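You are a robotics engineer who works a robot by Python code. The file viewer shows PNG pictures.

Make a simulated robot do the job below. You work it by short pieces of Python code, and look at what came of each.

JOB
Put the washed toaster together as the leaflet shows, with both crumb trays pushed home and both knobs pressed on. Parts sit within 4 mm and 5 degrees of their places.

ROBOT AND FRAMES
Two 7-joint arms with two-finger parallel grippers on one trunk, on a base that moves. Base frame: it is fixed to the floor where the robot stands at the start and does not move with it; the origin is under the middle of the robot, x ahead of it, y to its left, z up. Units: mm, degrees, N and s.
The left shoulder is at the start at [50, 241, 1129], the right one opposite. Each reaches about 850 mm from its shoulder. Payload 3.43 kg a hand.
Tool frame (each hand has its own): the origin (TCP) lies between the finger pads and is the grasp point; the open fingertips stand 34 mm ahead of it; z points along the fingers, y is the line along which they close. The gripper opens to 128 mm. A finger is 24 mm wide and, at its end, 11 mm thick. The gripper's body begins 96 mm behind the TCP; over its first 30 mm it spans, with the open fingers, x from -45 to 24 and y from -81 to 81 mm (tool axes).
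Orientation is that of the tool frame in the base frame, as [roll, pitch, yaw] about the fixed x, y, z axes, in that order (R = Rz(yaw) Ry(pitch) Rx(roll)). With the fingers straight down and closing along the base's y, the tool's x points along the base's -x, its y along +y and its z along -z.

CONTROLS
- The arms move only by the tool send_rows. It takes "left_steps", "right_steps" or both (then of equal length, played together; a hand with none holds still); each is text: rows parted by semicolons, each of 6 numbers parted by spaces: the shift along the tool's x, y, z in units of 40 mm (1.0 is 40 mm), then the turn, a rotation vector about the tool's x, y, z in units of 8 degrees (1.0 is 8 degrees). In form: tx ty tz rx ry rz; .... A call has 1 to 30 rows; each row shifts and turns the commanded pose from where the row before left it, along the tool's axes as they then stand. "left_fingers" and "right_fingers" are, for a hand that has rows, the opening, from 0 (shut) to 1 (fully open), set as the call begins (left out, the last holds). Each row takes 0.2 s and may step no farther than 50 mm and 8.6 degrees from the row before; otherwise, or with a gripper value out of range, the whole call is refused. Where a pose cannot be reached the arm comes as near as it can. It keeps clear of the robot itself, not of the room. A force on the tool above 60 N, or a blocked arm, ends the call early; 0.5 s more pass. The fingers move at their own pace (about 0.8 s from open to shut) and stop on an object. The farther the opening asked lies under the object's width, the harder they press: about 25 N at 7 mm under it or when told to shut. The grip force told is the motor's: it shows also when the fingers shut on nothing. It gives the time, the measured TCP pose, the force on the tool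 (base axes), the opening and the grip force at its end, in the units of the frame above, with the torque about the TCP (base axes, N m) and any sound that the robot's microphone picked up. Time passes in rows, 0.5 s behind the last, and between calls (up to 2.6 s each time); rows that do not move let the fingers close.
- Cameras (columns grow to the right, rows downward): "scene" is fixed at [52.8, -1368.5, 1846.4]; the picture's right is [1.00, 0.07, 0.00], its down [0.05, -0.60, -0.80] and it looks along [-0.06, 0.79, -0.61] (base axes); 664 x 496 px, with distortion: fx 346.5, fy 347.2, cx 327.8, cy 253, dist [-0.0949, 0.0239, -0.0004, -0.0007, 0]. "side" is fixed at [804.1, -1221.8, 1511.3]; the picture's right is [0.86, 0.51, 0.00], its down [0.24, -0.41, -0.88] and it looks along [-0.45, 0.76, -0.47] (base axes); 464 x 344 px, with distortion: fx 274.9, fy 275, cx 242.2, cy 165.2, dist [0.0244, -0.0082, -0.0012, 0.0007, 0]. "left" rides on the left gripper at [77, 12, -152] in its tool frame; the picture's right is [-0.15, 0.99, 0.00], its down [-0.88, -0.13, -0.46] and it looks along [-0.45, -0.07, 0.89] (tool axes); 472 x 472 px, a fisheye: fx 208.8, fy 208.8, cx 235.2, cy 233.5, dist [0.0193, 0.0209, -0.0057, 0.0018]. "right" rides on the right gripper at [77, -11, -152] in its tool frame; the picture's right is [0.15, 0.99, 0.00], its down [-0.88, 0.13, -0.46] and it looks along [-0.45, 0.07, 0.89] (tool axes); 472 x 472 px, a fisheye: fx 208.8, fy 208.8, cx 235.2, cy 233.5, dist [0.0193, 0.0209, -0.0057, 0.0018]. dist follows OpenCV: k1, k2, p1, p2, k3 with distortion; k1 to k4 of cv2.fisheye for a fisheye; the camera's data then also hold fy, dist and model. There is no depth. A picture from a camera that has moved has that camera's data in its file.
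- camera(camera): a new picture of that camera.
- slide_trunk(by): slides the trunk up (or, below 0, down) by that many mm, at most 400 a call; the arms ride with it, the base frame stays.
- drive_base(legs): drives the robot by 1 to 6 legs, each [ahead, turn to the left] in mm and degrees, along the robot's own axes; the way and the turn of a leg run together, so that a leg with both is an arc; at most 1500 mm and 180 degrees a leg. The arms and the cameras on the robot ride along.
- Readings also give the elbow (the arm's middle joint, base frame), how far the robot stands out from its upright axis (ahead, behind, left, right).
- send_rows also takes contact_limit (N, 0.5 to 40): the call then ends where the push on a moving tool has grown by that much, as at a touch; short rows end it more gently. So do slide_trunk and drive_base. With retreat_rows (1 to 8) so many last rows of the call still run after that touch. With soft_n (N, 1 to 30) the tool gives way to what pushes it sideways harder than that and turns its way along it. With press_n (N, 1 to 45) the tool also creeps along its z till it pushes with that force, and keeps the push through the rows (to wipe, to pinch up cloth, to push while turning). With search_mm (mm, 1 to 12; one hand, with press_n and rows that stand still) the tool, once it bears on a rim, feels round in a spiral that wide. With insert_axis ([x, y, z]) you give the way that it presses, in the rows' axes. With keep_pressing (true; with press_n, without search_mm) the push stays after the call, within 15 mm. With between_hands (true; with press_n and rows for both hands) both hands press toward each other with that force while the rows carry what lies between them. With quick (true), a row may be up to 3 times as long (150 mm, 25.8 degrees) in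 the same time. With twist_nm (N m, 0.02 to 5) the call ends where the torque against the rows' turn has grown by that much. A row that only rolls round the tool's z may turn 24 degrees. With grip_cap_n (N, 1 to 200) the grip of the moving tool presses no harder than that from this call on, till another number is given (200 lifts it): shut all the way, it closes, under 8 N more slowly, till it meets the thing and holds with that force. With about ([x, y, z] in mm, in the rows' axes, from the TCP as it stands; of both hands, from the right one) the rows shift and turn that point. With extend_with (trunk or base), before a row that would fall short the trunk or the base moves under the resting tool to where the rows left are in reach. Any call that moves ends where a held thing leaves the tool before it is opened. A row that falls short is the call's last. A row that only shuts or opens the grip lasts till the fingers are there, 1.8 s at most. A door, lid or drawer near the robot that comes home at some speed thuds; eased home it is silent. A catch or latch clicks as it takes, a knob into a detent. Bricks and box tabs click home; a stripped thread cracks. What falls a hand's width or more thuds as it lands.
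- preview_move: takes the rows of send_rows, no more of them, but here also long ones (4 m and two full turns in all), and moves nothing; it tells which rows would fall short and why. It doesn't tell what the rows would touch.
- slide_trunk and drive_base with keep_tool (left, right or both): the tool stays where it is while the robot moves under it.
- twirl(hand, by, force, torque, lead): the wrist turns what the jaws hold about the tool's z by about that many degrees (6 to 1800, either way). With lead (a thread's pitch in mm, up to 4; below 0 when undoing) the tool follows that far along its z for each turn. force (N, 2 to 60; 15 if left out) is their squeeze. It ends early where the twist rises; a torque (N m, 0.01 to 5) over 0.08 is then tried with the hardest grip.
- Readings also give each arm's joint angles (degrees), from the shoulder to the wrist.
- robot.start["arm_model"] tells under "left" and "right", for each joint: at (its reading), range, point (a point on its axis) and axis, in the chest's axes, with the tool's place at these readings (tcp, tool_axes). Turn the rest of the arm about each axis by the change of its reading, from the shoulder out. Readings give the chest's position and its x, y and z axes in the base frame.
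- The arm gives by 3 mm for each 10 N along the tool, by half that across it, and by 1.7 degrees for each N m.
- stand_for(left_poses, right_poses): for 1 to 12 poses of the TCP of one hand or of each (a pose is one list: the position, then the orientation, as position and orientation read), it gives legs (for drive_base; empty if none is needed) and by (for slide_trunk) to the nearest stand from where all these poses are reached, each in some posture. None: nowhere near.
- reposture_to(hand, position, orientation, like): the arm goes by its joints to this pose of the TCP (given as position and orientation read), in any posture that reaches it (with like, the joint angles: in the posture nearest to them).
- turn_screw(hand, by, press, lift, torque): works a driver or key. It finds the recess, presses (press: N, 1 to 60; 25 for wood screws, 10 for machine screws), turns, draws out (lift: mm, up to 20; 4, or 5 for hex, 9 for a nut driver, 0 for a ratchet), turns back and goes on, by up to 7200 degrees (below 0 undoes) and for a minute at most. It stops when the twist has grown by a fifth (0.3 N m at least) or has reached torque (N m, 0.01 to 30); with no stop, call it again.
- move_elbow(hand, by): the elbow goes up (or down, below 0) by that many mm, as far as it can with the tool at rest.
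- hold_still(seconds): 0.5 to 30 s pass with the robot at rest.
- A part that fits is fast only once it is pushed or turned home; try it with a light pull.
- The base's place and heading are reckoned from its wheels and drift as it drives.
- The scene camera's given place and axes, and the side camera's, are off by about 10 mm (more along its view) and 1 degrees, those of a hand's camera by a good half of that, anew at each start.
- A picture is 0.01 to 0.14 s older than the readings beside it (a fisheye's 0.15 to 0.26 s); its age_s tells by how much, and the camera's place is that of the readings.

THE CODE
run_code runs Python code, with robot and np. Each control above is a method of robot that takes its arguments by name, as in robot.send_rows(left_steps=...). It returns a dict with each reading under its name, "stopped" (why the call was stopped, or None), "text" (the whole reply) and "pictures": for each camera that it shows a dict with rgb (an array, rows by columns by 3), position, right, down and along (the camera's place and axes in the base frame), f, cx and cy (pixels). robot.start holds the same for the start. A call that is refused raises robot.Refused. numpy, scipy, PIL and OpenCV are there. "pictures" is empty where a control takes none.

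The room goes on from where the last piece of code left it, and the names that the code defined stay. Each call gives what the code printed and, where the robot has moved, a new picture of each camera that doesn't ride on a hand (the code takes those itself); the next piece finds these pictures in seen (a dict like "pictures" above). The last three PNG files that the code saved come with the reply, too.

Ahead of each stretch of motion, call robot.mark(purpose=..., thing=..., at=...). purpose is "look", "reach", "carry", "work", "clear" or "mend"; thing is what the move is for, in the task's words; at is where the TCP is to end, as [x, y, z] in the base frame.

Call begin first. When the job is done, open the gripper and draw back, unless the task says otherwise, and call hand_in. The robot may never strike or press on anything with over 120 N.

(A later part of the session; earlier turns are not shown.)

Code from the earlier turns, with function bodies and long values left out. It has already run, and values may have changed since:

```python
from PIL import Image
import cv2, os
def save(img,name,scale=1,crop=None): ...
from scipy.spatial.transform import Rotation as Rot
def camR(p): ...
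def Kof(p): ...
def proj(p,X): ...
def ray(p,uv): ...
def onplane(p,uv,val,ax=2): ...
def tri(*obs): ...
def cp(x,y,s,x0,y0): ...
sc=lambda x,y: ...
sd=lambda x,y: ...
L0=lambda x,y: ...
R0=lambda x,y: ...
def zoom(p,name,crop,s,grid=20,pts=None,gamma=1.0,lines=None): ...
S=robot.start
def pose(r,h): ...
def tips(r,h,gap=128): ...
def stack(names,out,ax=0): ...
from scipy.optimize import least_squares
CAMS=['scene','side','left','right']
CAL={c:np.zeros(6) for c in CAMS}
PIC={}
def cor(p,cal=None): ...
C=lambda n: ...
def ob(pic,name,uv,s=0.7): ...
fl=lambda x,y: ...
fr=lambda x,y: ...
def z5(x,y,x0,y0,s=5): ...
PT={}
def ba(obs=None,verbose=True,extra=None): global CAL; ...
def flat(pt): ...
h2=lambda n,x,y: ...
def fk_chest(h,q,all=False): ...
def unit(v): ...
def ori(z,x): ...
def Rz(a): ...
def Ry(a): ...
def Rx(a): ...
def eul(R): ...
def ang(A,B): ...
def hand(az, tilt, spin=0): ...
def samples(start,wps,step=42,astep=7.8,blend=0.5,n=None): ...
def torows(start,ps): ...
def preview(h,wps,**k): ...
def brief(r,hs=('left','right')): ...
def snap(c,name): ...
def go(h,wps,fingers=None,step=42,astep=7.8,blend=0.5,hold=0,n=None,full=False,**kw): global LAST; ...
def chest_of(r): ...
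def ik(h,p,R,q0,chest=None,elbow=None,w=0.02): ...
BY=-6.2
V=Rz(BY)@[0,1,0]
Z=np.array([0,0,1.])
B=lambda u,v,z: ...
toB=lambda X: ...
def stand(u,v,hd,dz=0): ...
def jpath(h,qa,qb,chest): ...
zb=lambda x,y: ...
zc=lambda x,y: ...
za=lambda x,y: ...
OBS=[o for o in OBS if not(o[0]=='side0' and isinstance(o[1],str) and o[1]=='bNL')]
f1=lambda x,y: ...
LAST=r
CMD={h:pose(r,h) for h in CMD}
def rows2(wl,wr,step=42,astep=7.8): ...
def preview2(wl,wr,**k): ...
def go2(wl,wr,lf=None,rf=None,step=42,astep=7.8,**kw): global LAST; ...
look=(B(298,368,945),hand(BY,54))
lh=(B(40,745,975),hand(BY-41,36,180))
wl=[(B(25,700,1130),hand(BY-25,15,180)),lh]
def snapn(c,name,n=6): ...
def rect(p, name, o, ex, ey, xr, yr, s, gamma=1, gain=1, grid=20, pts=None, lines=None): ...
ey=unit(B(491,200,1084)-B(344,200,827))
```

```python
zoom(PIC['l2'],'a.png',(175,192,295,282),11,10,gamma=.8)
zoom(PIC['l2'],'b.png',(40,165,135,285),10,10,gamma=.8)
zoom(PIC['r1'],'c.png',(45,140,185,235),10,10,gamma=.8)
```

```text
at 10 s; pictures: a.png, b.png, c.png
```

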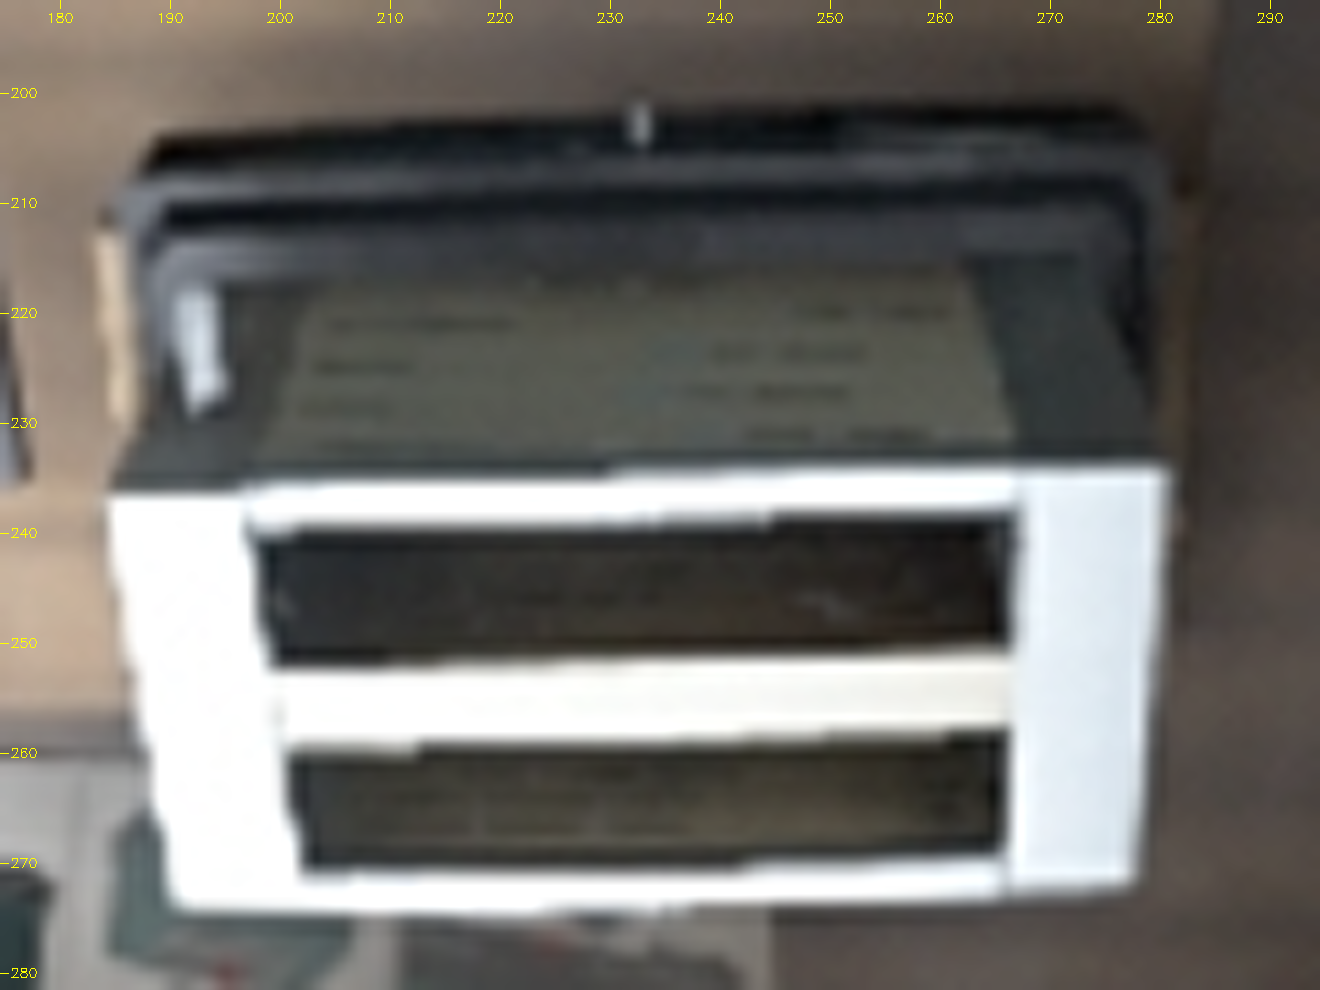

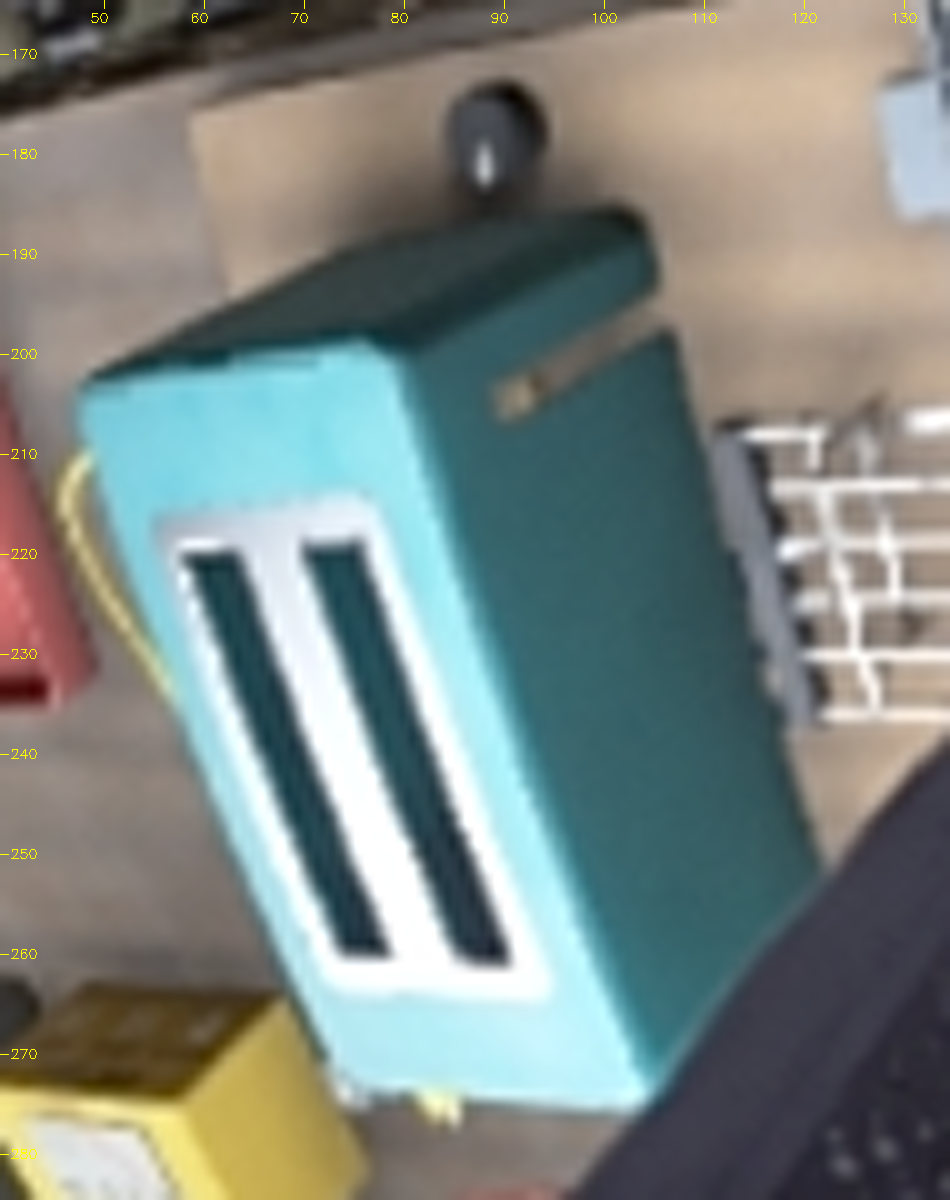

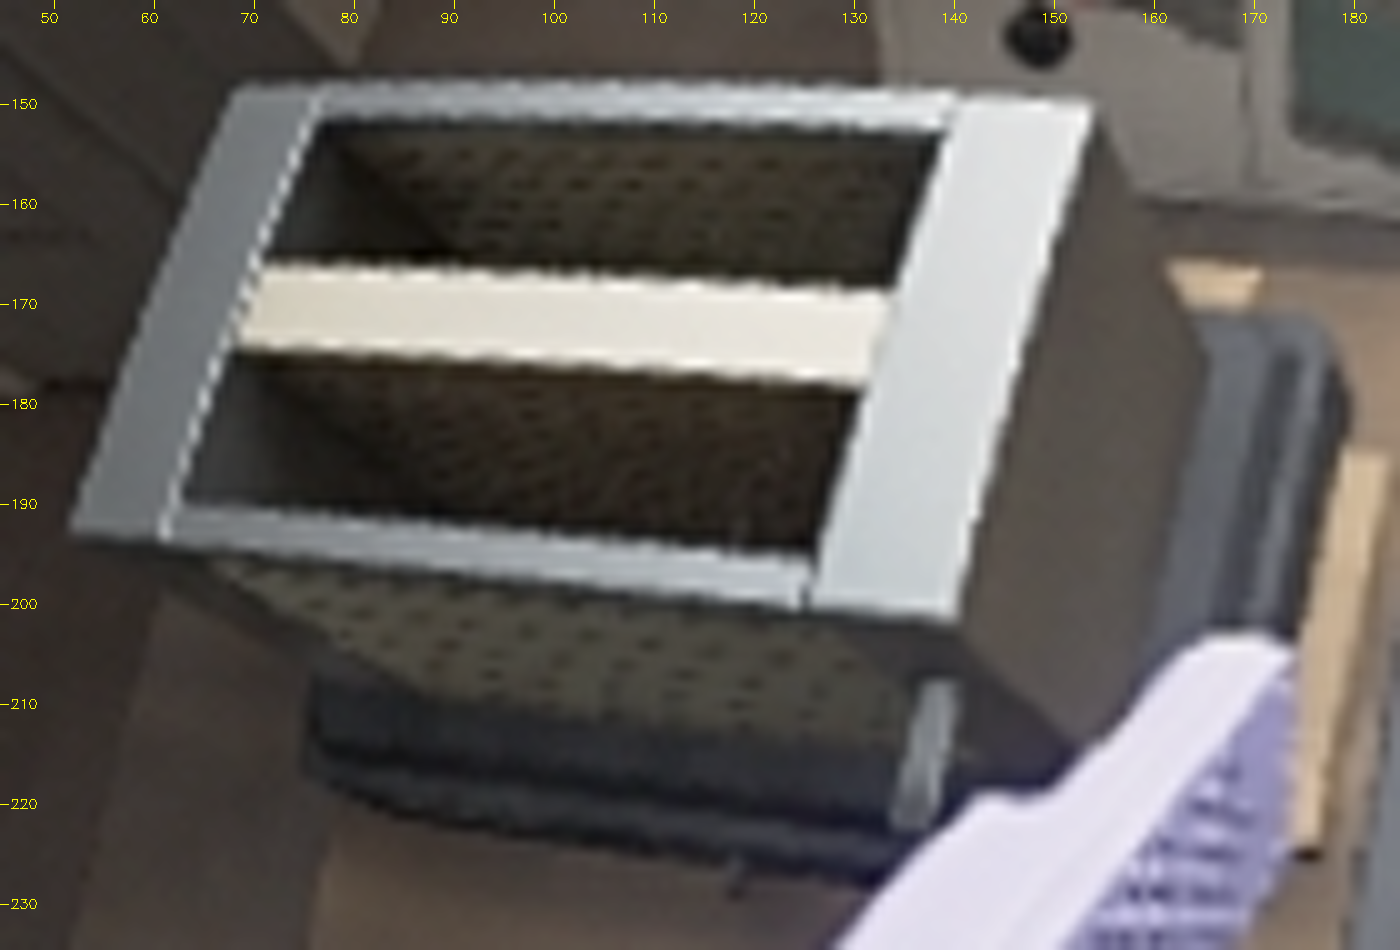

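```python
zoom(PIC['r3'],'a1.png',(0,215,70,335),7,10,gamma=.8)
zoom(PIC['r3'],'a2.png',(350,235,472,355),7,10,gamma=.8)
stack(['a1.png','a2.png'],'a.png',1)
zoom(PIC['l3'],'b.png',(130,100,290,300),6,10,gamma=.6)
zoom(PIC['l2'],'c.png',(120,145,295,200),8,10,gamma=1)
```

```text
at 10 s; pictures: a.png, b.png, c.png
```

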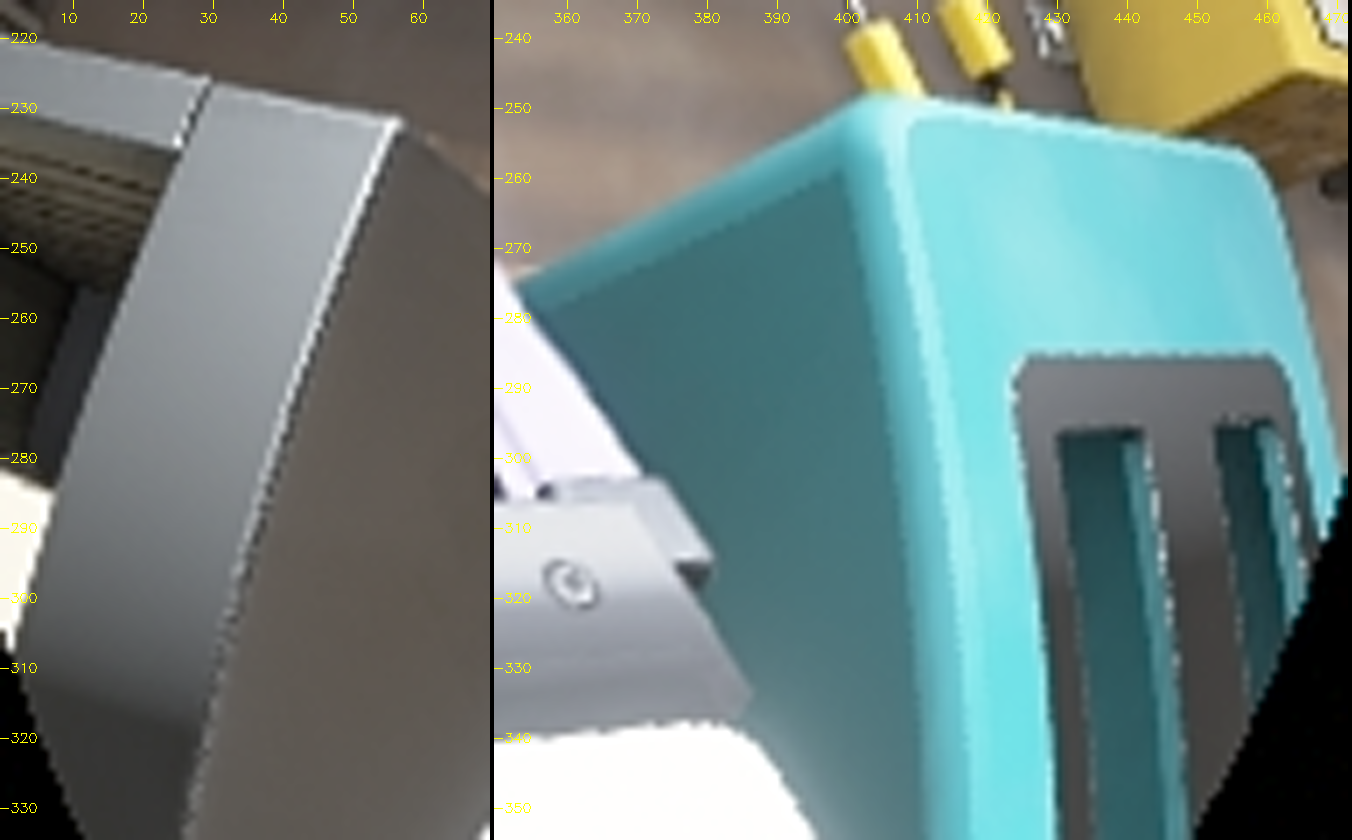

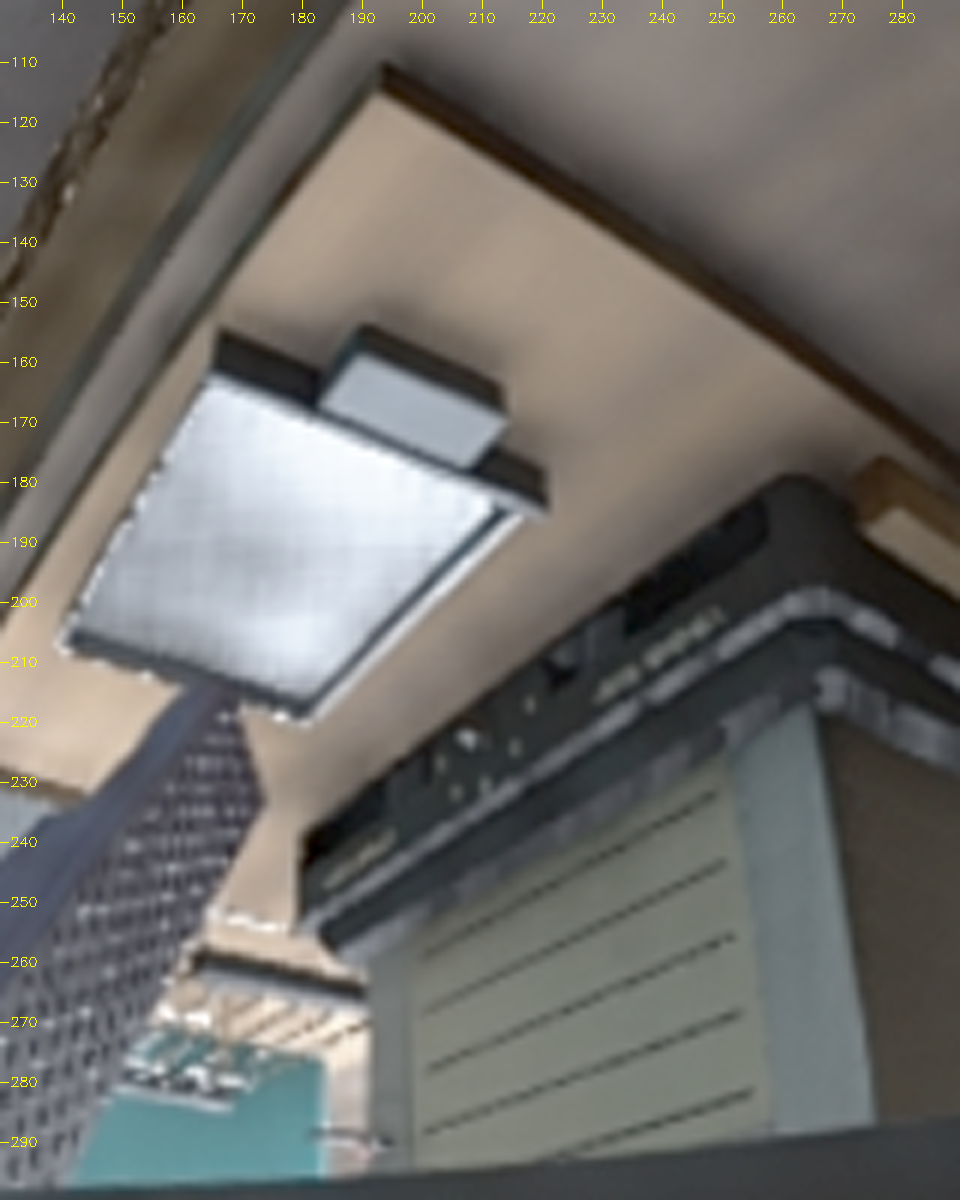

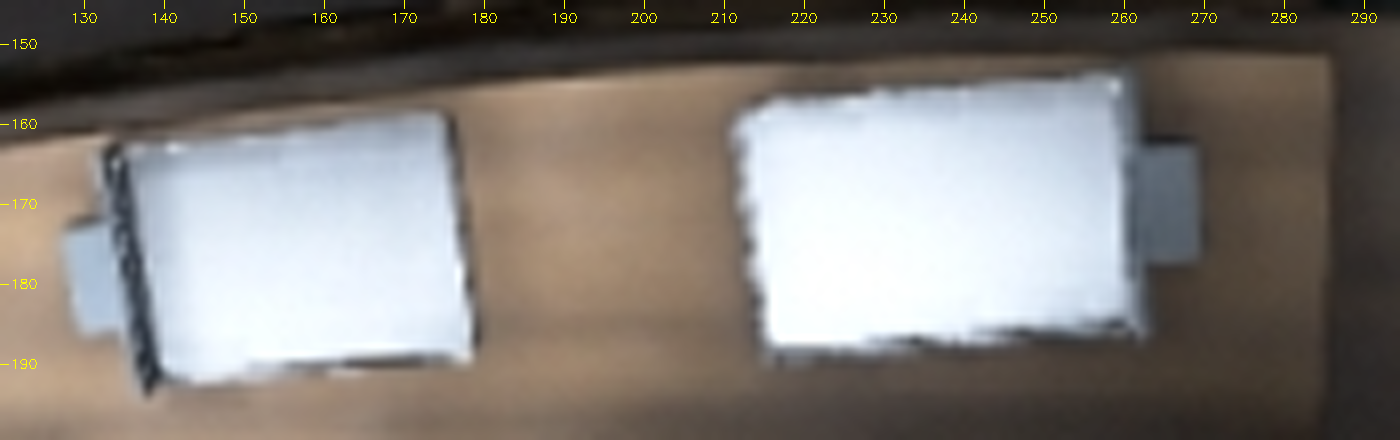

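```python
zoom(PIC['r1'],'a.png',(270,155,365,310),7,10,gamma=.8)
zoom(PIC['r3'],'b1.png',(200,265,255,305),12,10,gamma=.8)
zoom(PIC['r2'],'b2.png',(190,255,245,295),12,10,gamma=.8)
zoom(PIC['r3'],'b3.png',(150,195,205,235),12,10,gamma=.8)
zoom(PIC['r3'],'b4.png',(280,215,335,255),12,10,gamma=.8)
stack(['b1.png','b2.png'],'b5.png',1);stack(['b3.png','b4.png'],'b6.png',1);stack(['b5.png','b6.png'],'b.png',0)
zoom(PIC['r2'],'c1.png',(30,245,190,320),8,10,gamma=.8)
zoom(PIC['r2'],'c2.png',(70,105,120,135),8,10,gamma=.8)
zoom(PIC['r2'],'c3.png',(310,135,360,165),8,10,gamma=.8)
zoom(PIC['r2'],'c4.png',(260,240,310,270),8,10,gamma=.8)
stack(['c2.png','c3.png','c4.png'],'c5.png',1);stack(['c1.png','c5.png'],'c.png')
```

```text
at 10 s; pictures: a.png, b.png, c.png
```

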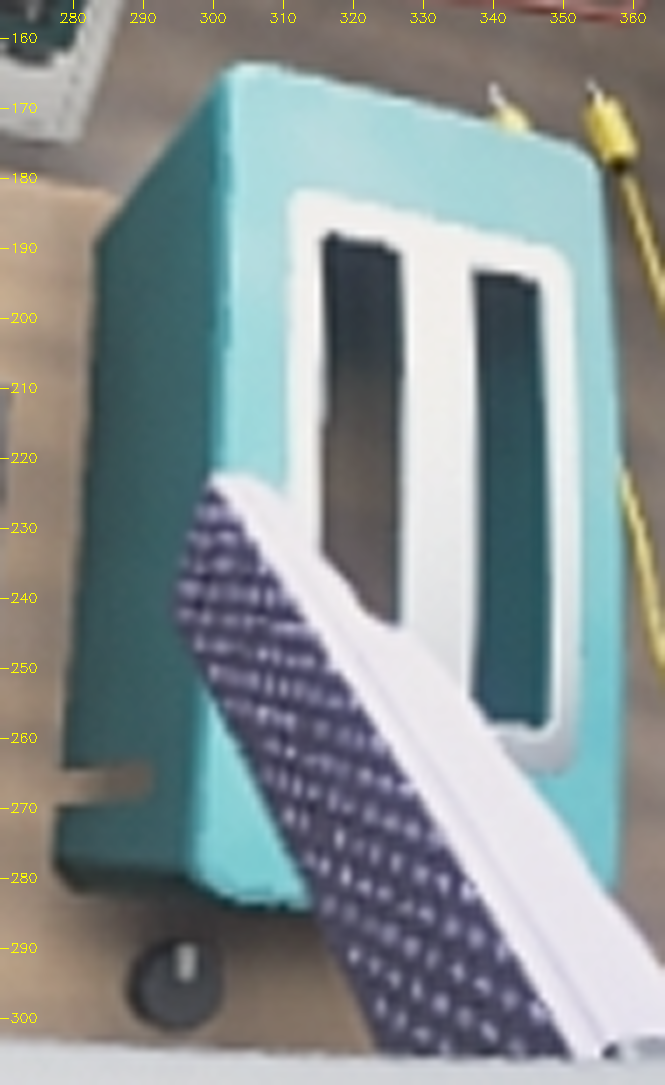

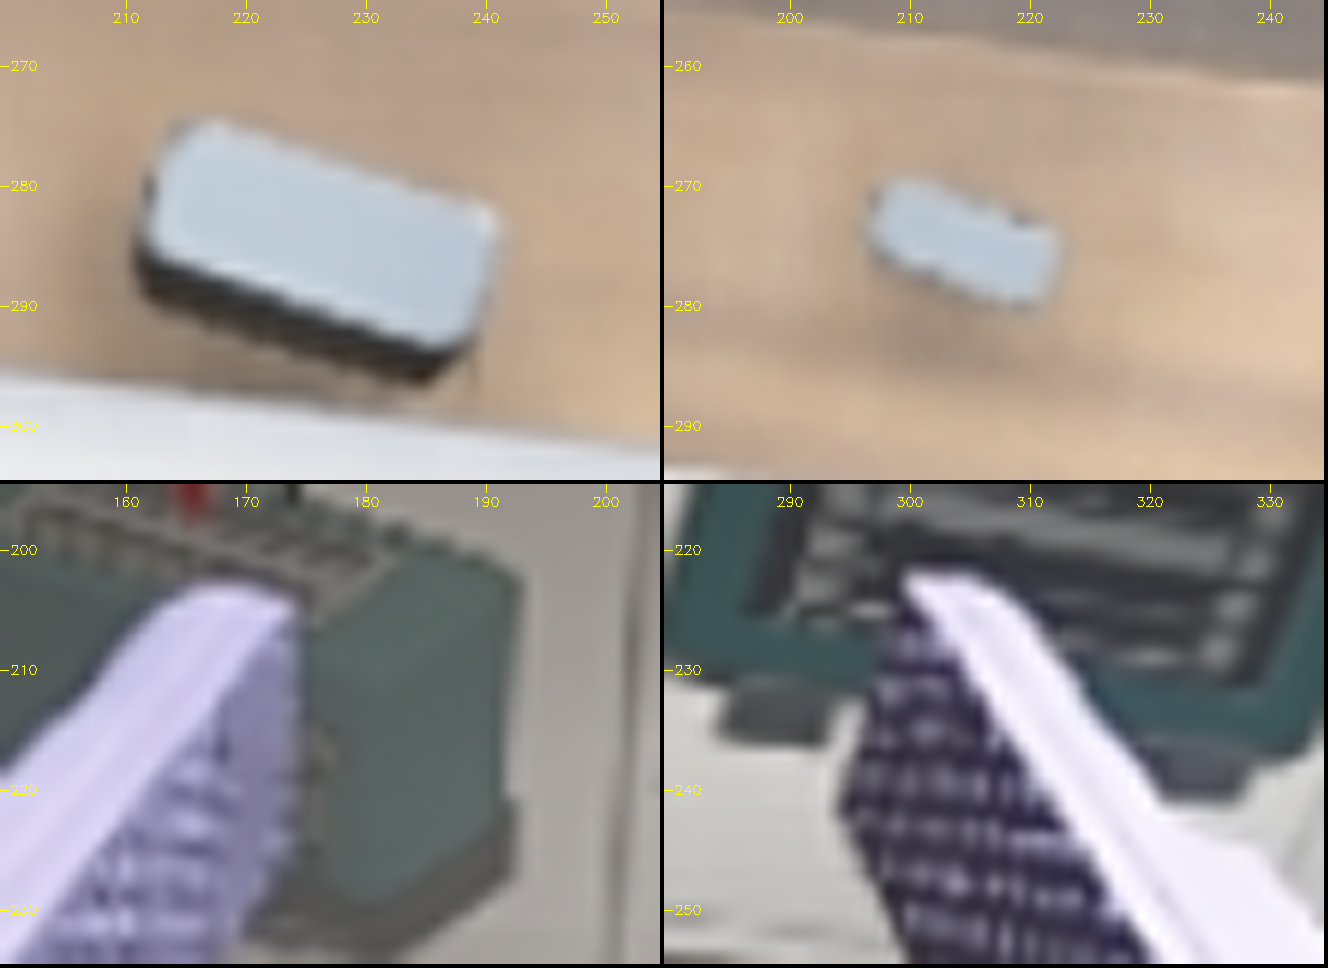

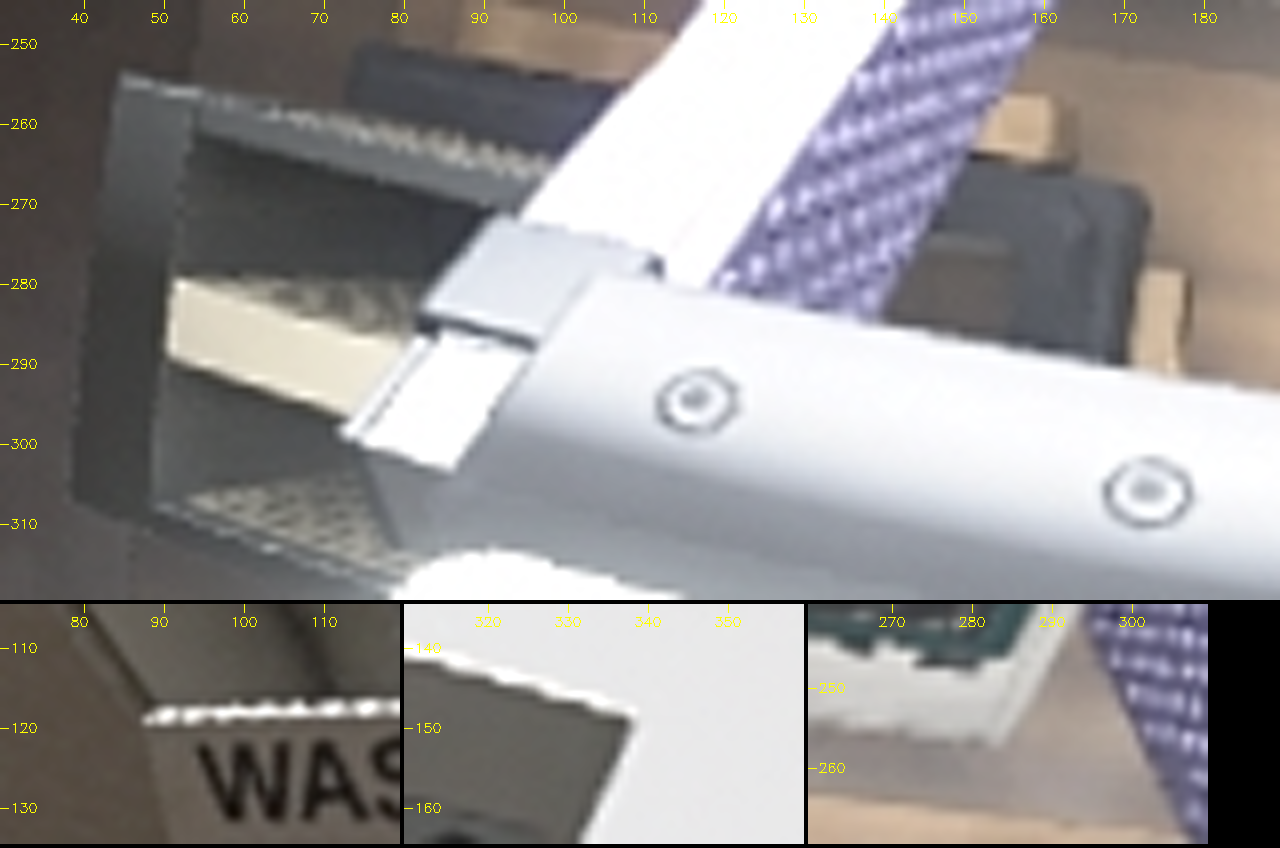

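```python
for n,p in PIC.items(): p['stand']=0 if n[-1] in '01' else 1
CUR=1; ST={0:np.zeros(4),1:np.zeros(4)}; DP={}
def stT(s,st):
    x=st[s]; return Rz(x[3]),np.array([x[0],x[1],x[2]])
def corr(n,cal=None,st=None,dp=None):
    cal=cal or CAL; st=st or ST; dp=DP if dp is None else dp
    p=PIC[n]; q=cor(p,cal)
    if p['cam'] in('left','right'):
        R=camR(q);pos=q['position']
        if n in dp:
            tcp=np.array(p['position'])+camR(p)@np.array([0,0,170.])
            D=Rot.from_rotvec(np.radians(dp[n][3:])).as_matrix(); pos=tcp+D@(pos-tcp)+dp[n][:3];R=D@R
        A,t=stT(p['stand'],st); c=np.array([200.,0,0]); pos=c+A@(pos-c)+t;R=A@R
        q['position']=pos;q['right'],q['down'],q['along']=R.T
    return q
C=corr
OBS=[o for o in OBS if isinstance(o[1],str) or PIC[o[0]]['cam'] in('scene','side')]
FING=[('left',(12,64,34),(300.5,194.7),.5),('left',(-12,64,34),(300.5,218.7),.5),('left',(12,-64,34),(168.3,212.7),.7),('left',(-12,-64,34),(173.8,233.5),.7),
('right',(12,64,34),(299.3,221.8),.5),('right',(-12,64,34),(293.8,242),.7),('right',(12,-64,34),(174.3,204.7),.5),('right',(-12,-64,34),(174.2,226),1)]
TOOLCAM={}
for h,n in(('left','left0'),('right','right0')):
    p,R=pose(S,h);q=dict(PIC[n]);q['position']=R.T@(q['position']-p)
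    for k in('right','down','along'): q[k]=R.T@q[k]
    TOOLCAM[h]=q;print(h,q['position'],camR(q).T)
def ba(extra=None,verbose=2,show=None):
    global CAL
    obs=OBS
    names=sorted({o[1] for o in obs if isinstance(o[1],str)})
    for n in names:
        if n not in PT:
            oo=[(C(o[0]),o[2]) for o in obs if isinstance(o[1],str) and o[1]==n]
            PT[n]=tri(*oo)[0] if len(oo)>1 else onplane(*oo[0],900)
    pics=sorted({o[0] for o in obs}); hp=[n for n in pics if PIC[n]['cam'] in('left','right')]
    ss=[s for s in ST if s!=CUR]
    x0=np.concatenate([CAL[c] for c in CAMS]+[ST[s] for s in ss]+[DP.get(n,np.zeros(6)) for n in hp]+[PT[n] for n in names])
    by={pn:[o for o in obs if o[0]==pn] for pn in pics}
    UV={pn:np.array([o[2] for o in by[pn]]) for pn in pics};SG={pn:np.array([o[3] for o in by[pn]])[:,None] for pn in pics}
    def res(x,full=False):
        cal={c:x[6*i:6*i+6] for i,c in enumerate(CAMS)};k=24
        st={CUR:np.zeros(4)}
        for s in ss: st[s]=x[k:k+4];k+=4
        dp={}
        for n in hp: dp[n]=x[k:k+6];k+=6
        pt={n:x[k+3*i:k+3+3*i] for i,n in enumerate(names)}
        r=[];rr={}
        for pn in pics:
            A,t=stT(PIC[pn]['stand'],st);c=np.array([200.,0,0])
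            X=np.array([pt[o[1]] if isinstance(o[1],str) else c+A@(o[1]-c)+t for o in by[pn]])
            e=proj(corr(pn,cal,st,dp),X)-UV[pn]
            if full: rr[pn]=[(o[1] if isinstance(o[1],str) else '*',k_.round(1).tolist()) for o,k_ in zip(by[pn],e) if np.abs(k_).max()>0.75]
            r.append((e/SG[pn]).ravel())
        for h in('left','right'):
            ff=[f for f in FING if f[0]==h]
            e=proj(cor(TOOLCAM[h],cal),[f[1] for f in ff])-np.array([f[2] for f in ff]);rr['F'+h]=e.round(1).tolist()
            r.append((e/np.array([f[3] for f in ff])[:,None]).ravel())
        for c in CAMS: r.append(cal[c]/(np.array([10,10,20,1,1,1.]) if c in('scene','side') else np.array([4,4,6,.6,.6,.6])))
        for s in ss: r.append(st[s]/np.array([5,5,1,.4]))
        for n in hp: r.append(dp[n]/np.array([.6,.6,.6,.15,.15,.15]))
        if extra: r.append(np.array(extra(pt)))
        return (cal,st,dp,pt,rr) if full else np.concatenate(r)
    s=least_squares(res,x0,loss='soft_l1',f_scale=2,max_nfev=25)
    cal,st,dp,pt,rr=res(s.x,True)
    CAL=cal;PT.update(pt);ST.update(st);DP.update(dp)
    if verbose:
        for c in CAMS: print(c,CAL[c].round(2))
        print({k:v.round(2).tolist() for k,v in ST.items()})
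        print({k:v.round(2).tolist() for k,v in DP.items()})
        print({n:toB(PT[n]).round(1).tolist() for n in (show or names)})
    if verbose>1:
        for k,v in rr.items(): print(k,v)
def obs(pic,x0,y0,s,sig=.6,**k):
    for n,(x,y) in k.items(): ob(pic,n,cp(x,y,s,x0,y0),sig)
def drop(pic=None,name=None):
    global OBS
    OBS=[o for o in OBS if not((pic is None or o[0]==pic) and (name is None or (isinstance(o[1],str) and o[1]==name)))]
for n in('t1a','t1b','t2a','t2b','sNL','sNR','sFL','sFR'):
    OBS=[(o[0],o[1],o[2],1.5) if isinstance(o[1],str) and o[1]==n else o for o in OBS]
for n in('cFL','cFR','cNL','cNR','stem','lev'): drop('r1',n)
obs('r1',45,140,10,cFL=(236,88),cFR=(1094,102),cNR=(955,617),cNL=(68,531),dFL=(262,264),dFR=(893,292),dNR=(865,387),dNL=(229,347),kFL=(318,120),kFR=(943,132),kNR=(812,560),kNL=(178,502),stem=(912,826),shaft=(735,897))
obs('l2',175,192,11,cNR=(108,497),cNL=(1169,470),cFL=(1135,882),cFR=(173,910),dNR=(273,673),dNL=(1014,651),dFL=(1008,726),dFR=(288,749),kNR=(254,530),kNL=(1019,509),kFL=(1005,858),kFR=(304,880),stem=(195,290),shaft=(639,104))
obs('r3',0,215,7,cFR=(402,122),kFR=(181,150),dFR=(54,492))
obs('r2',30,245,8,cFL=(122,75),cNL=(72,503),dFL=(175,281),dNL=(167,355),kFL=(196,130),lTL=(143,722-604+0))
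drop('r2','lTL');ob('r2','lTL',(87.5,119));ob('r2','lTR',(338.7,149));ob('r2','lBR',(283.2,257),1);ob('r2','lev',(214.5,274.8));ob('r3','lev',(226.2,283.7));ob('r1','lev',(217.6,180.6))
ob('r3','lTR',cp(1196,199,3,0,0),1)
# shell slots: a,b far corners of the +v slot, c,d of the -v slot; e..h near corners
obs('r1',270,155,7,sa=(324,230),sb=(402,244),sc=(471,267),sd=(539,279),sh=(547,730))
obs('r3',350,235,7,sa=(1058-494,431),sb=(1146-494,427),sc=(1214-494,425),sd=(1273-494,421))
obs('l2',40,165,10,sa=(513,968),sb=(460,964),sc=(391,960),sd=(340,956),se=(363,540),sf=(300,543),sg=(238,550),sh=(182,554),dial=(490,140),bNR=(188,116))
obs('l2',120,145,8,bNL=(1330,58),u2a=(1199,146),u2b=(1200,262),u1a=(62,232),u1b=(78,335))
obs('l3',130,100,6,bNL=(383,94),u2a=(360,354),u2b=(509,423),shaft=(463,735),stem=(312,1133))
obs('r1',170,155,6,u1b=(405,702),u1a=(393,801))
obs('r1',45,140,6,u2b=(228,650),u2a=(220,737))
def extra(pt):
    r=flat(pt)
    for g in(['cFL','cFR','cNL','cNR','dFL','dFR','dNL','dNR','kFL','kFR','kNL','kNR'],['sa','sb','sc','sd','se','sf','sg','sh'],['u1a','u1b','u2a','u2b'],['rkFL','rkFR','rkNL','rkNR']):
        z=np.array([pt[n][2] for n in g]);r+=list((z-z.mean())/.5)
    return r
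ba(extra)
```

```text
left [  76.56726809   10.5        -153.06659811] [[-0.14630082  0.9892      0.00034466]
 [-0.87970296 -0.1299     -0.45743607]
 [-0.45255266 -0.0673      0.8892115 ]]
right [  76.95454617  -10.63482489 -151.9725907 ] [[ 0.14517081  0.98935463  0.00180013]
 [-0.88171938  0.13024618 -0.45340992]
 [-0.44876362  0.06430292  0.89141449]]
scene [ -3.54  -0.29 -20.38  -1.85  -0.19   0.4 ]
side [ 1.8  -3.09  2.99 -0.51 -0.29 -0.01]
left [ 2.28 -0.06  3.3  -0.3  -0.22 -0.35]
right [-2.22 -3.87 -8.9   0.37  0.2  -0.13]
{0: [-2.41, 1.89, -0.58, 0.06], 1: [0.0, 0.0, 0.0, 0.0]}
{'l2': [-0.03, -0.13, 0.05, 0.02, 0.02, -0.17], 'l3': [0.04, 0.11, 0.1, -0.05, 0.04, 0.15], 'left0': [0.04, -0.1, 0.07, -0.06, -0.03, -0.06], 'r1': [-0.28, 0.08, 0.04, -0.0, -0.02, 0.09], 'r2': [-0.17, -0.03, 0.11, 0.03, 0.02, 0.02], 'r3': [0.2, 0.03, -0.08, -0.02, 0.03, -0.0], 'right0': [-0.06, 0.17, -0.06, 0.08, 0.04, -0.01]}
{'bFR': [315.8, 2.9, 835.2], 'bNL': [-1.2, 736.9, 835.1], 'bNR': [-0.6, 0.8, 835.1], 'cFL': [257.0, 695.2, 1003.7], 'cFR': [257.1, 486.9, 1004.0], 'cNL': [154.7, 694.7, 1003.7], 'cNR': [155.3, 486.6, 1003.7], 'dFL': [214.5, 665.9, 1003.7], 'dFR': [215.1, 515.9, 1003.8], 'dNL': [196.5, 666.4, 1003.7], 'dNR': [196.3, 515.4, 1003.7], 'dial': [25.2, 150.4, 852.2], 'kFL': [249.0, 666.7, 1003.7], 'kFR': [249.8, 515.9, 1003.8], 'kNL': [162.9, 666.0, 1003.7], 'kNR': [163.0, 515.9, 1003.7], 'lBR': [341.3, 202.9, 825.0], 'lTL': [489.0, 620.1, 1083.5], 'lTR': [487.5, 202.7, 1083.8], 'lev': [276.8, 368.7, 860.3], 'rkFL': [211.8, 427.6, 888.5], 'rkFR': [212.0, 244.7, 888.5], 'rkNL': [113.7, 424.6, 888.5], 'rkNR': [114.1, 245.5, 888.4], 'sFL': [300.8, 192.3, 963.9], 'sFR': [300.4, 58.8, 963.7], 'sNL': [58.4, 194.4, 963.3], 'sNR': [57.6, 60.7, 964.5], 'sa': [247.8, 165.5, 969.1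], 'sb': [247.9, 139.4, 969.2], 'sc': [247.2, 114.1, 969.1], 'sd': [247.4, 89.6, 969.1], 'se': [109.6, 167.1, 969.1], 'sf': [108.9, 141.7, 969.1], 'sg': [109.4, 114.9, 969.1], 'sh': [109.2, 88.7, 969.1], 'shaft': [123.9, 589.9, 864.8], 'stem': [125.5, 501.1, 967.0], 't1a': [3.9, 443.1, 844.6], 't1b': [87.8, 443.0, 847.4], 't2a': [9.8, 539.8, 842.9], 't2b': [94.7, 545.0, 846.2], 'u1a': [29.1, 295.3, 851.2], 'u1b': [67.2, 294.8, 851.3], 'u2a': [26.4, 689.2, 851.1], 'u2b': [64.8, 690.8, 851.3]}
l2 []
l3 [('stem', [1.1, 0.4])]
left0 [('t2b', [-0.1, -0.8])]
r1 []
r2 [('lBR', [0.9, -0.5])]
r3 []
right0 [('rkFL', [0.2, -0.8])]
scene0 [('bNL', [-0.5, -1.9]), ('t2b', [0.9, -0.1]), ('rkNL', [-0.1, 0.9])]
scene1 []
side0 [('sNL', [1.0, -0.2]), ('cNL', [0.5, -1.6]), ('cFR', [-1.1, 1.5]), ('cNR', [0.0, 1.2])]
side1 []
Fleft [[-0.3, 0.2], [0.1, -0.6], [-0.0, -0.1], [0.8, 0.6]]
Fright [[0.1, 0.1], [-0.5, 0.1], [0.1, -0.4], [-0.5, 0.0]]
at 10 s; pictures: none, as the robot has not moved
```

```python
for n in('r1','r2','r3','l2','l3'):
    h=PIC[n]['cam'];p,R=pose(PIC[n]['state'],h);q=PIC[n]
    print(n,(R.T@(q['position']-p)).round(2),(R.T@camR(q)).T.round(4).ravel())
for i in range(3):
    r=robot.camera(camera='right');print([ (k,r[k]) for k in r if k not in('pictures','text')][:8]);print(r['pictures']['right']['position'],r['pictures']['right']['along'])
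print(r['text'])
```

```text
r1 [  76.88  -12.84 -151.7 ] [ 0.1448  0.9895 -0.001  -0.879   0.1282 -0.4592 -0.4542  0.0673  0.8884]
r2 [  76.9   -11.25 -151.66] [ 0.1469  0.9891 -0.0009 -0.8798  0.1302 -0.4572 -0.4521  0.068   0.8894]
r3 [  75.53  -10.21 -152.74] [ 0.1466  0.9892  0.0008 -0.881   0.131  -0.4546 -0.4498  0.0659  0.8908]
l2 [  77.46   11.97 -152.5 ] [-0.1457  0.9893  0.0009 -0.8803 -0.1293 -0.4565 -0.4516 -0.0673  0.8897]
l3 [  76.06   10.14 -152.14] [-0.1463  0.9892 -0.0005 -0.8806 -0.1306 -0.4555 -0.4507 -0.0662  0.8901]
[('stopped', None), ('taken', '')]
[ 763.7 -252.  1098. ] [ 0.4388 -0.1124 -0.8916]
[('stopped', None), ('taken', '')]
[ 763.7 -252.  1098. ] [ 0.4388 -0.1124 -0.8916]
[('stopped', None), ('taken', '')]
[ 763.7 -252.  1098. ] [ 0.4388 -0.1124 -0.8916]
taken
at 10 s; pictures: none, as the robot has not moved
```

```python
for h,sg in(('left',1),('right',-1)):
    q=TOOLCAM[h];q['position']=np.array([76.8,11.4*sg,-152.1])
    al=unit([-0.4513,-0.0668*sg,0.8899]);rt=unit([-0.1464*sg,0.9892,0]);rt=unit(rt-al*(rt@al))
    q['right'],q['down'],q['along']=rt,np.cross(al,rt),al
def toolof(n):
    # tool pose that belongs to a picture (after corrections)
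    q=C(n);t=cor(TOOLCAM[q['cam']]);R=camR(q)@camR(t).T
    return q['position']-R@t['position'],R
ba(extra,1,show=['sa','sb','sc','sd','se','sf','sg','sh','cFL','cNR'])
sc0=np.mean([PT[n] for n in('sa','sb','sc','sd','se','sf','sg','sh')],0);print(toB(sc0))
hov=(sc0+[0,0,62],hand(BY-0.4,0))
wps=[(B(265,325,1045),hand(BY,36)),(B(195,160,1062),hand(BY,6)),hov]
preview('right',wps)
robot.mark(purpose='reach',thing='toaster shell',at=(sc0+[0,0,14]).round().tolist())
r=go('right',wps,fingers=39/128)
snapn('right','r4',4);PIC['r4']['stand']=1
zoom(PIC['r4'],'a.png',(60,60,420,330),4,20,gamma=.8,pts=proj(C('r4'),[PT[n] for n in('sa','sb','sc','sd','se','sf','sg','sh','dial','bNR','u1a','u1b')]))
```

```text
scene [ -2.9   -0.03 -21.03  -1.86  -0.21   0.36]
side [ 2.16 -3.02  2.33 -0.52 -0.31 -0.04]
left [ 1.19  1.35  2.82 -0.19 -0.15 -0.39]
right [-1.71 -4.8  -8.99  0.29  0.15 -0.19]
{0: [-2.4, 1.11, -0.34, 0.1], 1: [0.0, 0.0, 0.0, 0.0]}
{'l2': [-0.07, -0.13, 0.04, 0.01, 0.03, -0.15], 'l3': [0.2, 0.15, 0.12, -0.05, 0.02, 0.17], 'left0': [0.02, -0.09, 0.06, -0.05, -0.02, -0.06], 'r1': [-0.32, 0.07, 0.08, -0.0, -0.01, 0.09], 'r2': [-0.18, -0.06, 0.09, 0.02, 0.02, 0.03], 'r3': [0.09, 0.02, -0.15, -0.02, 0.02, 0.0], 'right0': [-0.02, 0.14, -0.02, 0.07, 0.01, -0.01]}
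{'sa': [248.6, 165.2, 969.5], 'sb': [248.7, 139.2, 969.7], 'sc': [248.0, 113.9, 969.5], 'sd': [248.3, 89.4, 969.5], 'se': [110.5, 166.4, 969.6], 'sf': [109.8, 141.0, 969.6], 'sg': [110.3, 114.1, 969.6], 'sh': [110.2, 88.1, 969.5], 'cFL': [257.1, 694.8, 1004.2], 'cNR': [155.7, 486.0, 1004.2]}
[179.28838616 127.15634999 969.56137276]
9 rows: every row is in reach
t 11.8 stopped: None []
right [695.7, -496.5, 1030.8] [-179.8, 0.0, -6.3] F [0.4, -0.5, -0.8] T [0.05, 0.01, -0.01] gap 39.2 0.0 q [104.1, 65.8, -84.2, 72.9, -89.7, 109.5, 13.9] elbow [411.1, -515.5, 1165.7]
   off cmd [-0.3  1.5 -0.8] 0.36
at 12 s; pictures: scene, side, a.png
```

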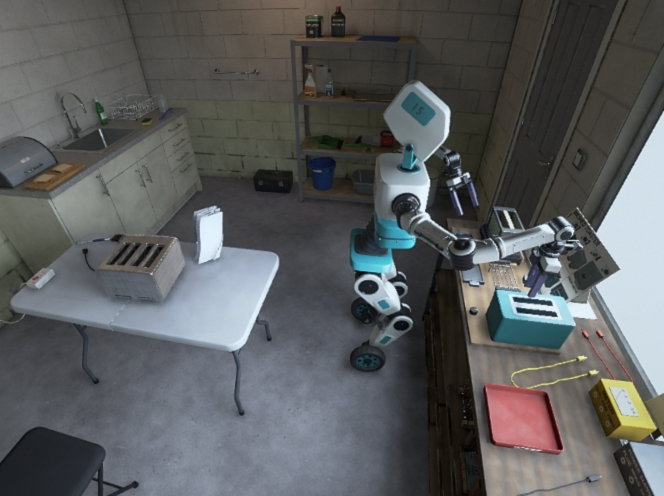

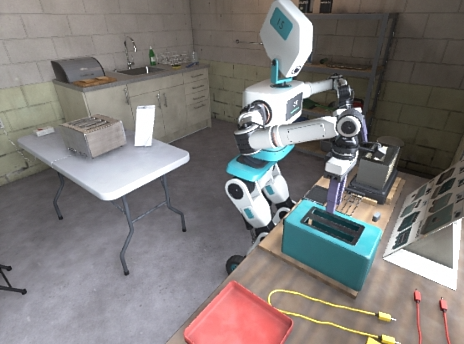

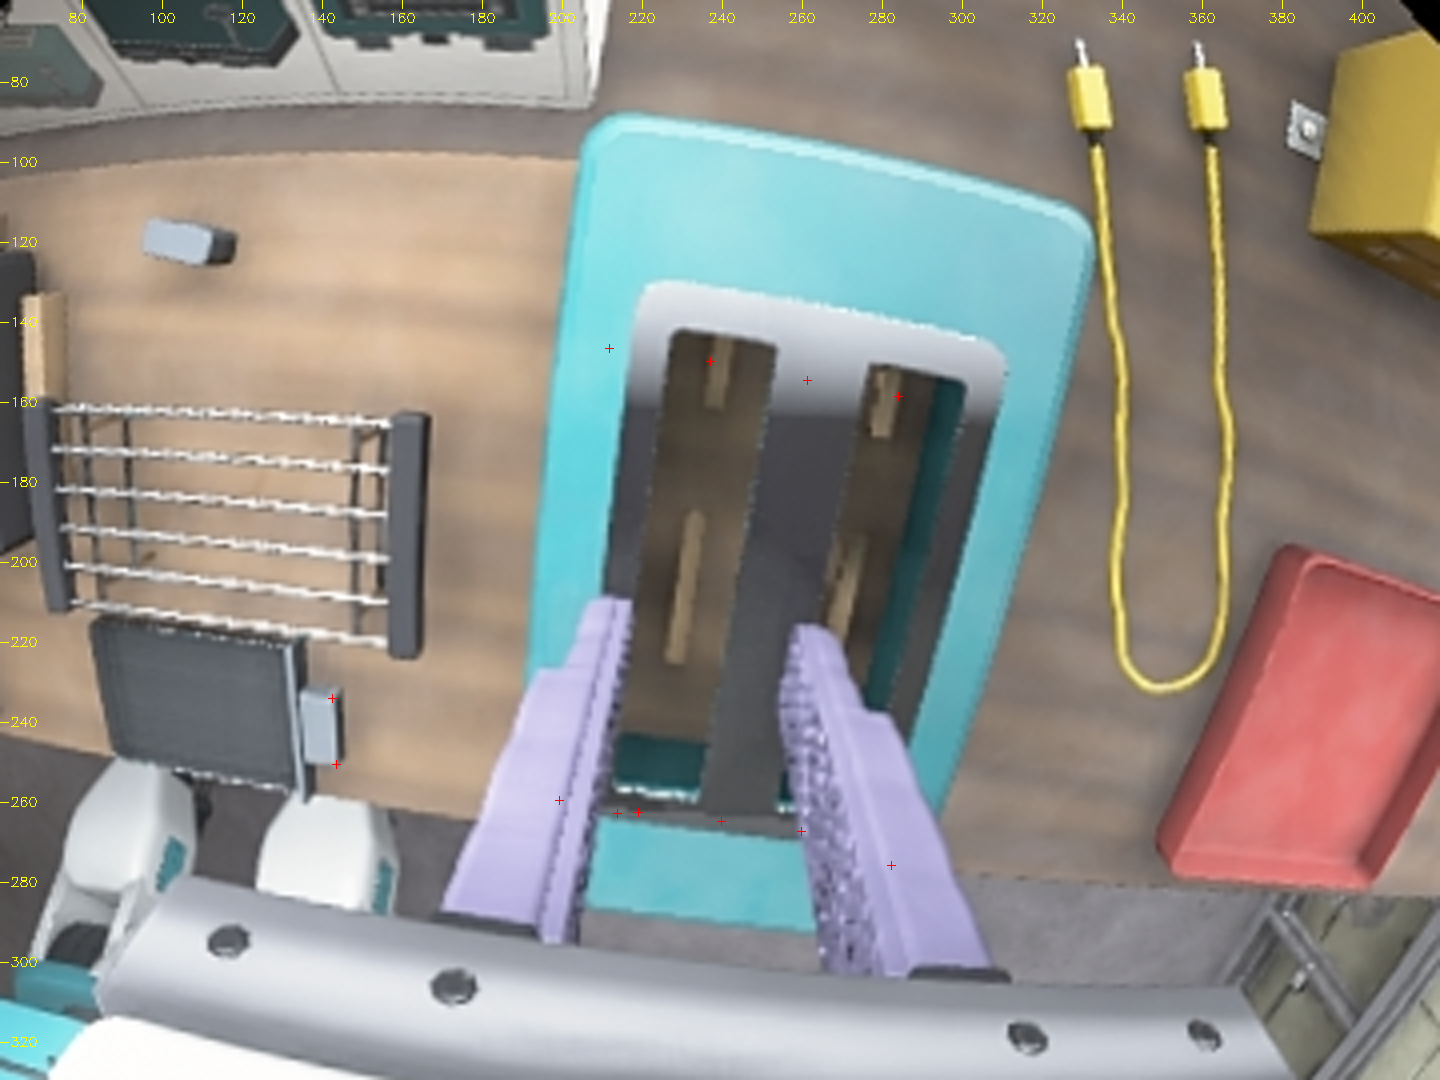

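```python
print(LAST['text'])
for c in('scene','side'):
    p=seen[c];p['cam']=c;p['stand']=1;PIC[c+'4']=p
zoom(PIC['scene3'],'a1.png',(455,260,595,365),5,20);zoom(PIC['scene4'],'a2.png',(455,260,595,365),5,20)
zoom(PIC['side3'],'a3.png',(255,185,395,300),5,20);zoom(PIC['side4'],'a4.png',(255,185,395,300),5,20)
stack(['a1.png','a2.png'],'a5.png',1);stack(['a3.png','a4.png'],'a6.png',1);stack(['a5.png','a6.png'],'a.png')
for p,R in samples(look,wps): print(toB(p).round(),toB(p+R@[-12,0,34]).round(),toB(p+R@[-45,81,-96]).round(),toB(p+R@[0,0,-236]).round())
z4=lambda x,y:cp(x,y,4,60,60)
for n,k in dict(sa=(672,328),sb=(777,344),sc=(870,363),sd=(967,381),sf=(700,802),sg=(778,810)).items(): print(n,toB(onplane(C('r4'),z4(*k),969.5)).round(1),toB(PT[n]).round(1))
```

```text
t: 11.8
left_position: [625.3, 130.4, 975.3]
left_orientation: [179.8, 35.8, 132.5]
left_contact_force: [-0.9, 0.0, -0.5]
left_wrist_torque: [-0.01, -0.01, 0.0]
left_finger_gap: 128.0
left_finger_force: 0.0
left_joint angles: [97.3, 63.9, -88.7, 136.4, 81.2, -61.1, 29.2]
left_elbow: [421.9, 511.1, 1148.5]
right_position: [695.7, -496.5, 1030.8]
right_orientation: [-179.8, 0.0, -6.3]
right_contact_force: [0.4, -0.5, -0.8]
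right_wrist_torque: [0.05, 0.01, -0.01]
right_finger_gap: 39.2
right_finger_force: 0.0
right_joint angles: [104.1, 65.8, -84.2, 72.9, -89.7, 109.5, 13.9]
right_elbow: [411.1, -515.5, 1165.7]
right joints allow a turn about the tool's z of: [150.0, -180.0]
trunk travel left (down, up): [-302.0, 99.0]
robot x, y, heading: [219.3, -0.3, 0.3]
stands out: [574.0, 280.0, 568.0, 574.0]
chest position: [220.3, 0.6, 1129.0]
chest axes: [[1.0, 0.0028, 0.0001], [-0.0028, 1.0, -0.0001], [-0.0001, 0.0001, 1.0]]
[287. 354. 978.] [304. 354. 947.] [ 186.  273. 1009.] [ 112.  354. 1136.]
[ 276.  338. 1010.] [290. 338. 977.] [ 178.  257. 1052.] [ 118.  338. 1186.]
[ 264.  317. 1034.] [274. 317. 999.] [ 171.  236. 1085.] [ 125.  317. 1225.]
[ 250.  289. 1047.] [ 257.  289. 1012.] [ 163.  208. 1108.] [ 133.  289. 1252.]
[ 236.  256. 1052.] [ 238.  256. 1016.] [ 156.  175. 1122.] [ 142.  256. 1269.]
[ 221.  221. 1056.] [ 219.  221. 1020.] [ 150.  140. 1134.] [ 152.  221. 1281.]
[ 206.  186. 1059.] [ 201.  186. 1024.] [ 144.  105. 1145.] [ 162.  186. 1291.]
[ 192.  154. 1054.] [ 183.  154. 1019.] [ 139.   73. 1146.] [ 172.  154. 1289.]
[ 179.  127. 1032.] [167. 127. 998.] [ 134.   46. 1128.] [ 179.  127. 1268.]
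sa [255.8 149.9 969.5] [248.6 165.2 969.5]
sb [255.8 123.  969.5] [248.7 139.2 969.7]
sc [255.4  98.4 969.5] [248.  113.9 969.5]
sd [256.1  71.7 969.5] [248.3  89.4 969.5]
sf [116.7 122.  969.5] [109.8 141.  969.6]
sg [117.2  97.  969.5] [110.3 114.1 969.6]
at 12 s; pictures: a.png
```

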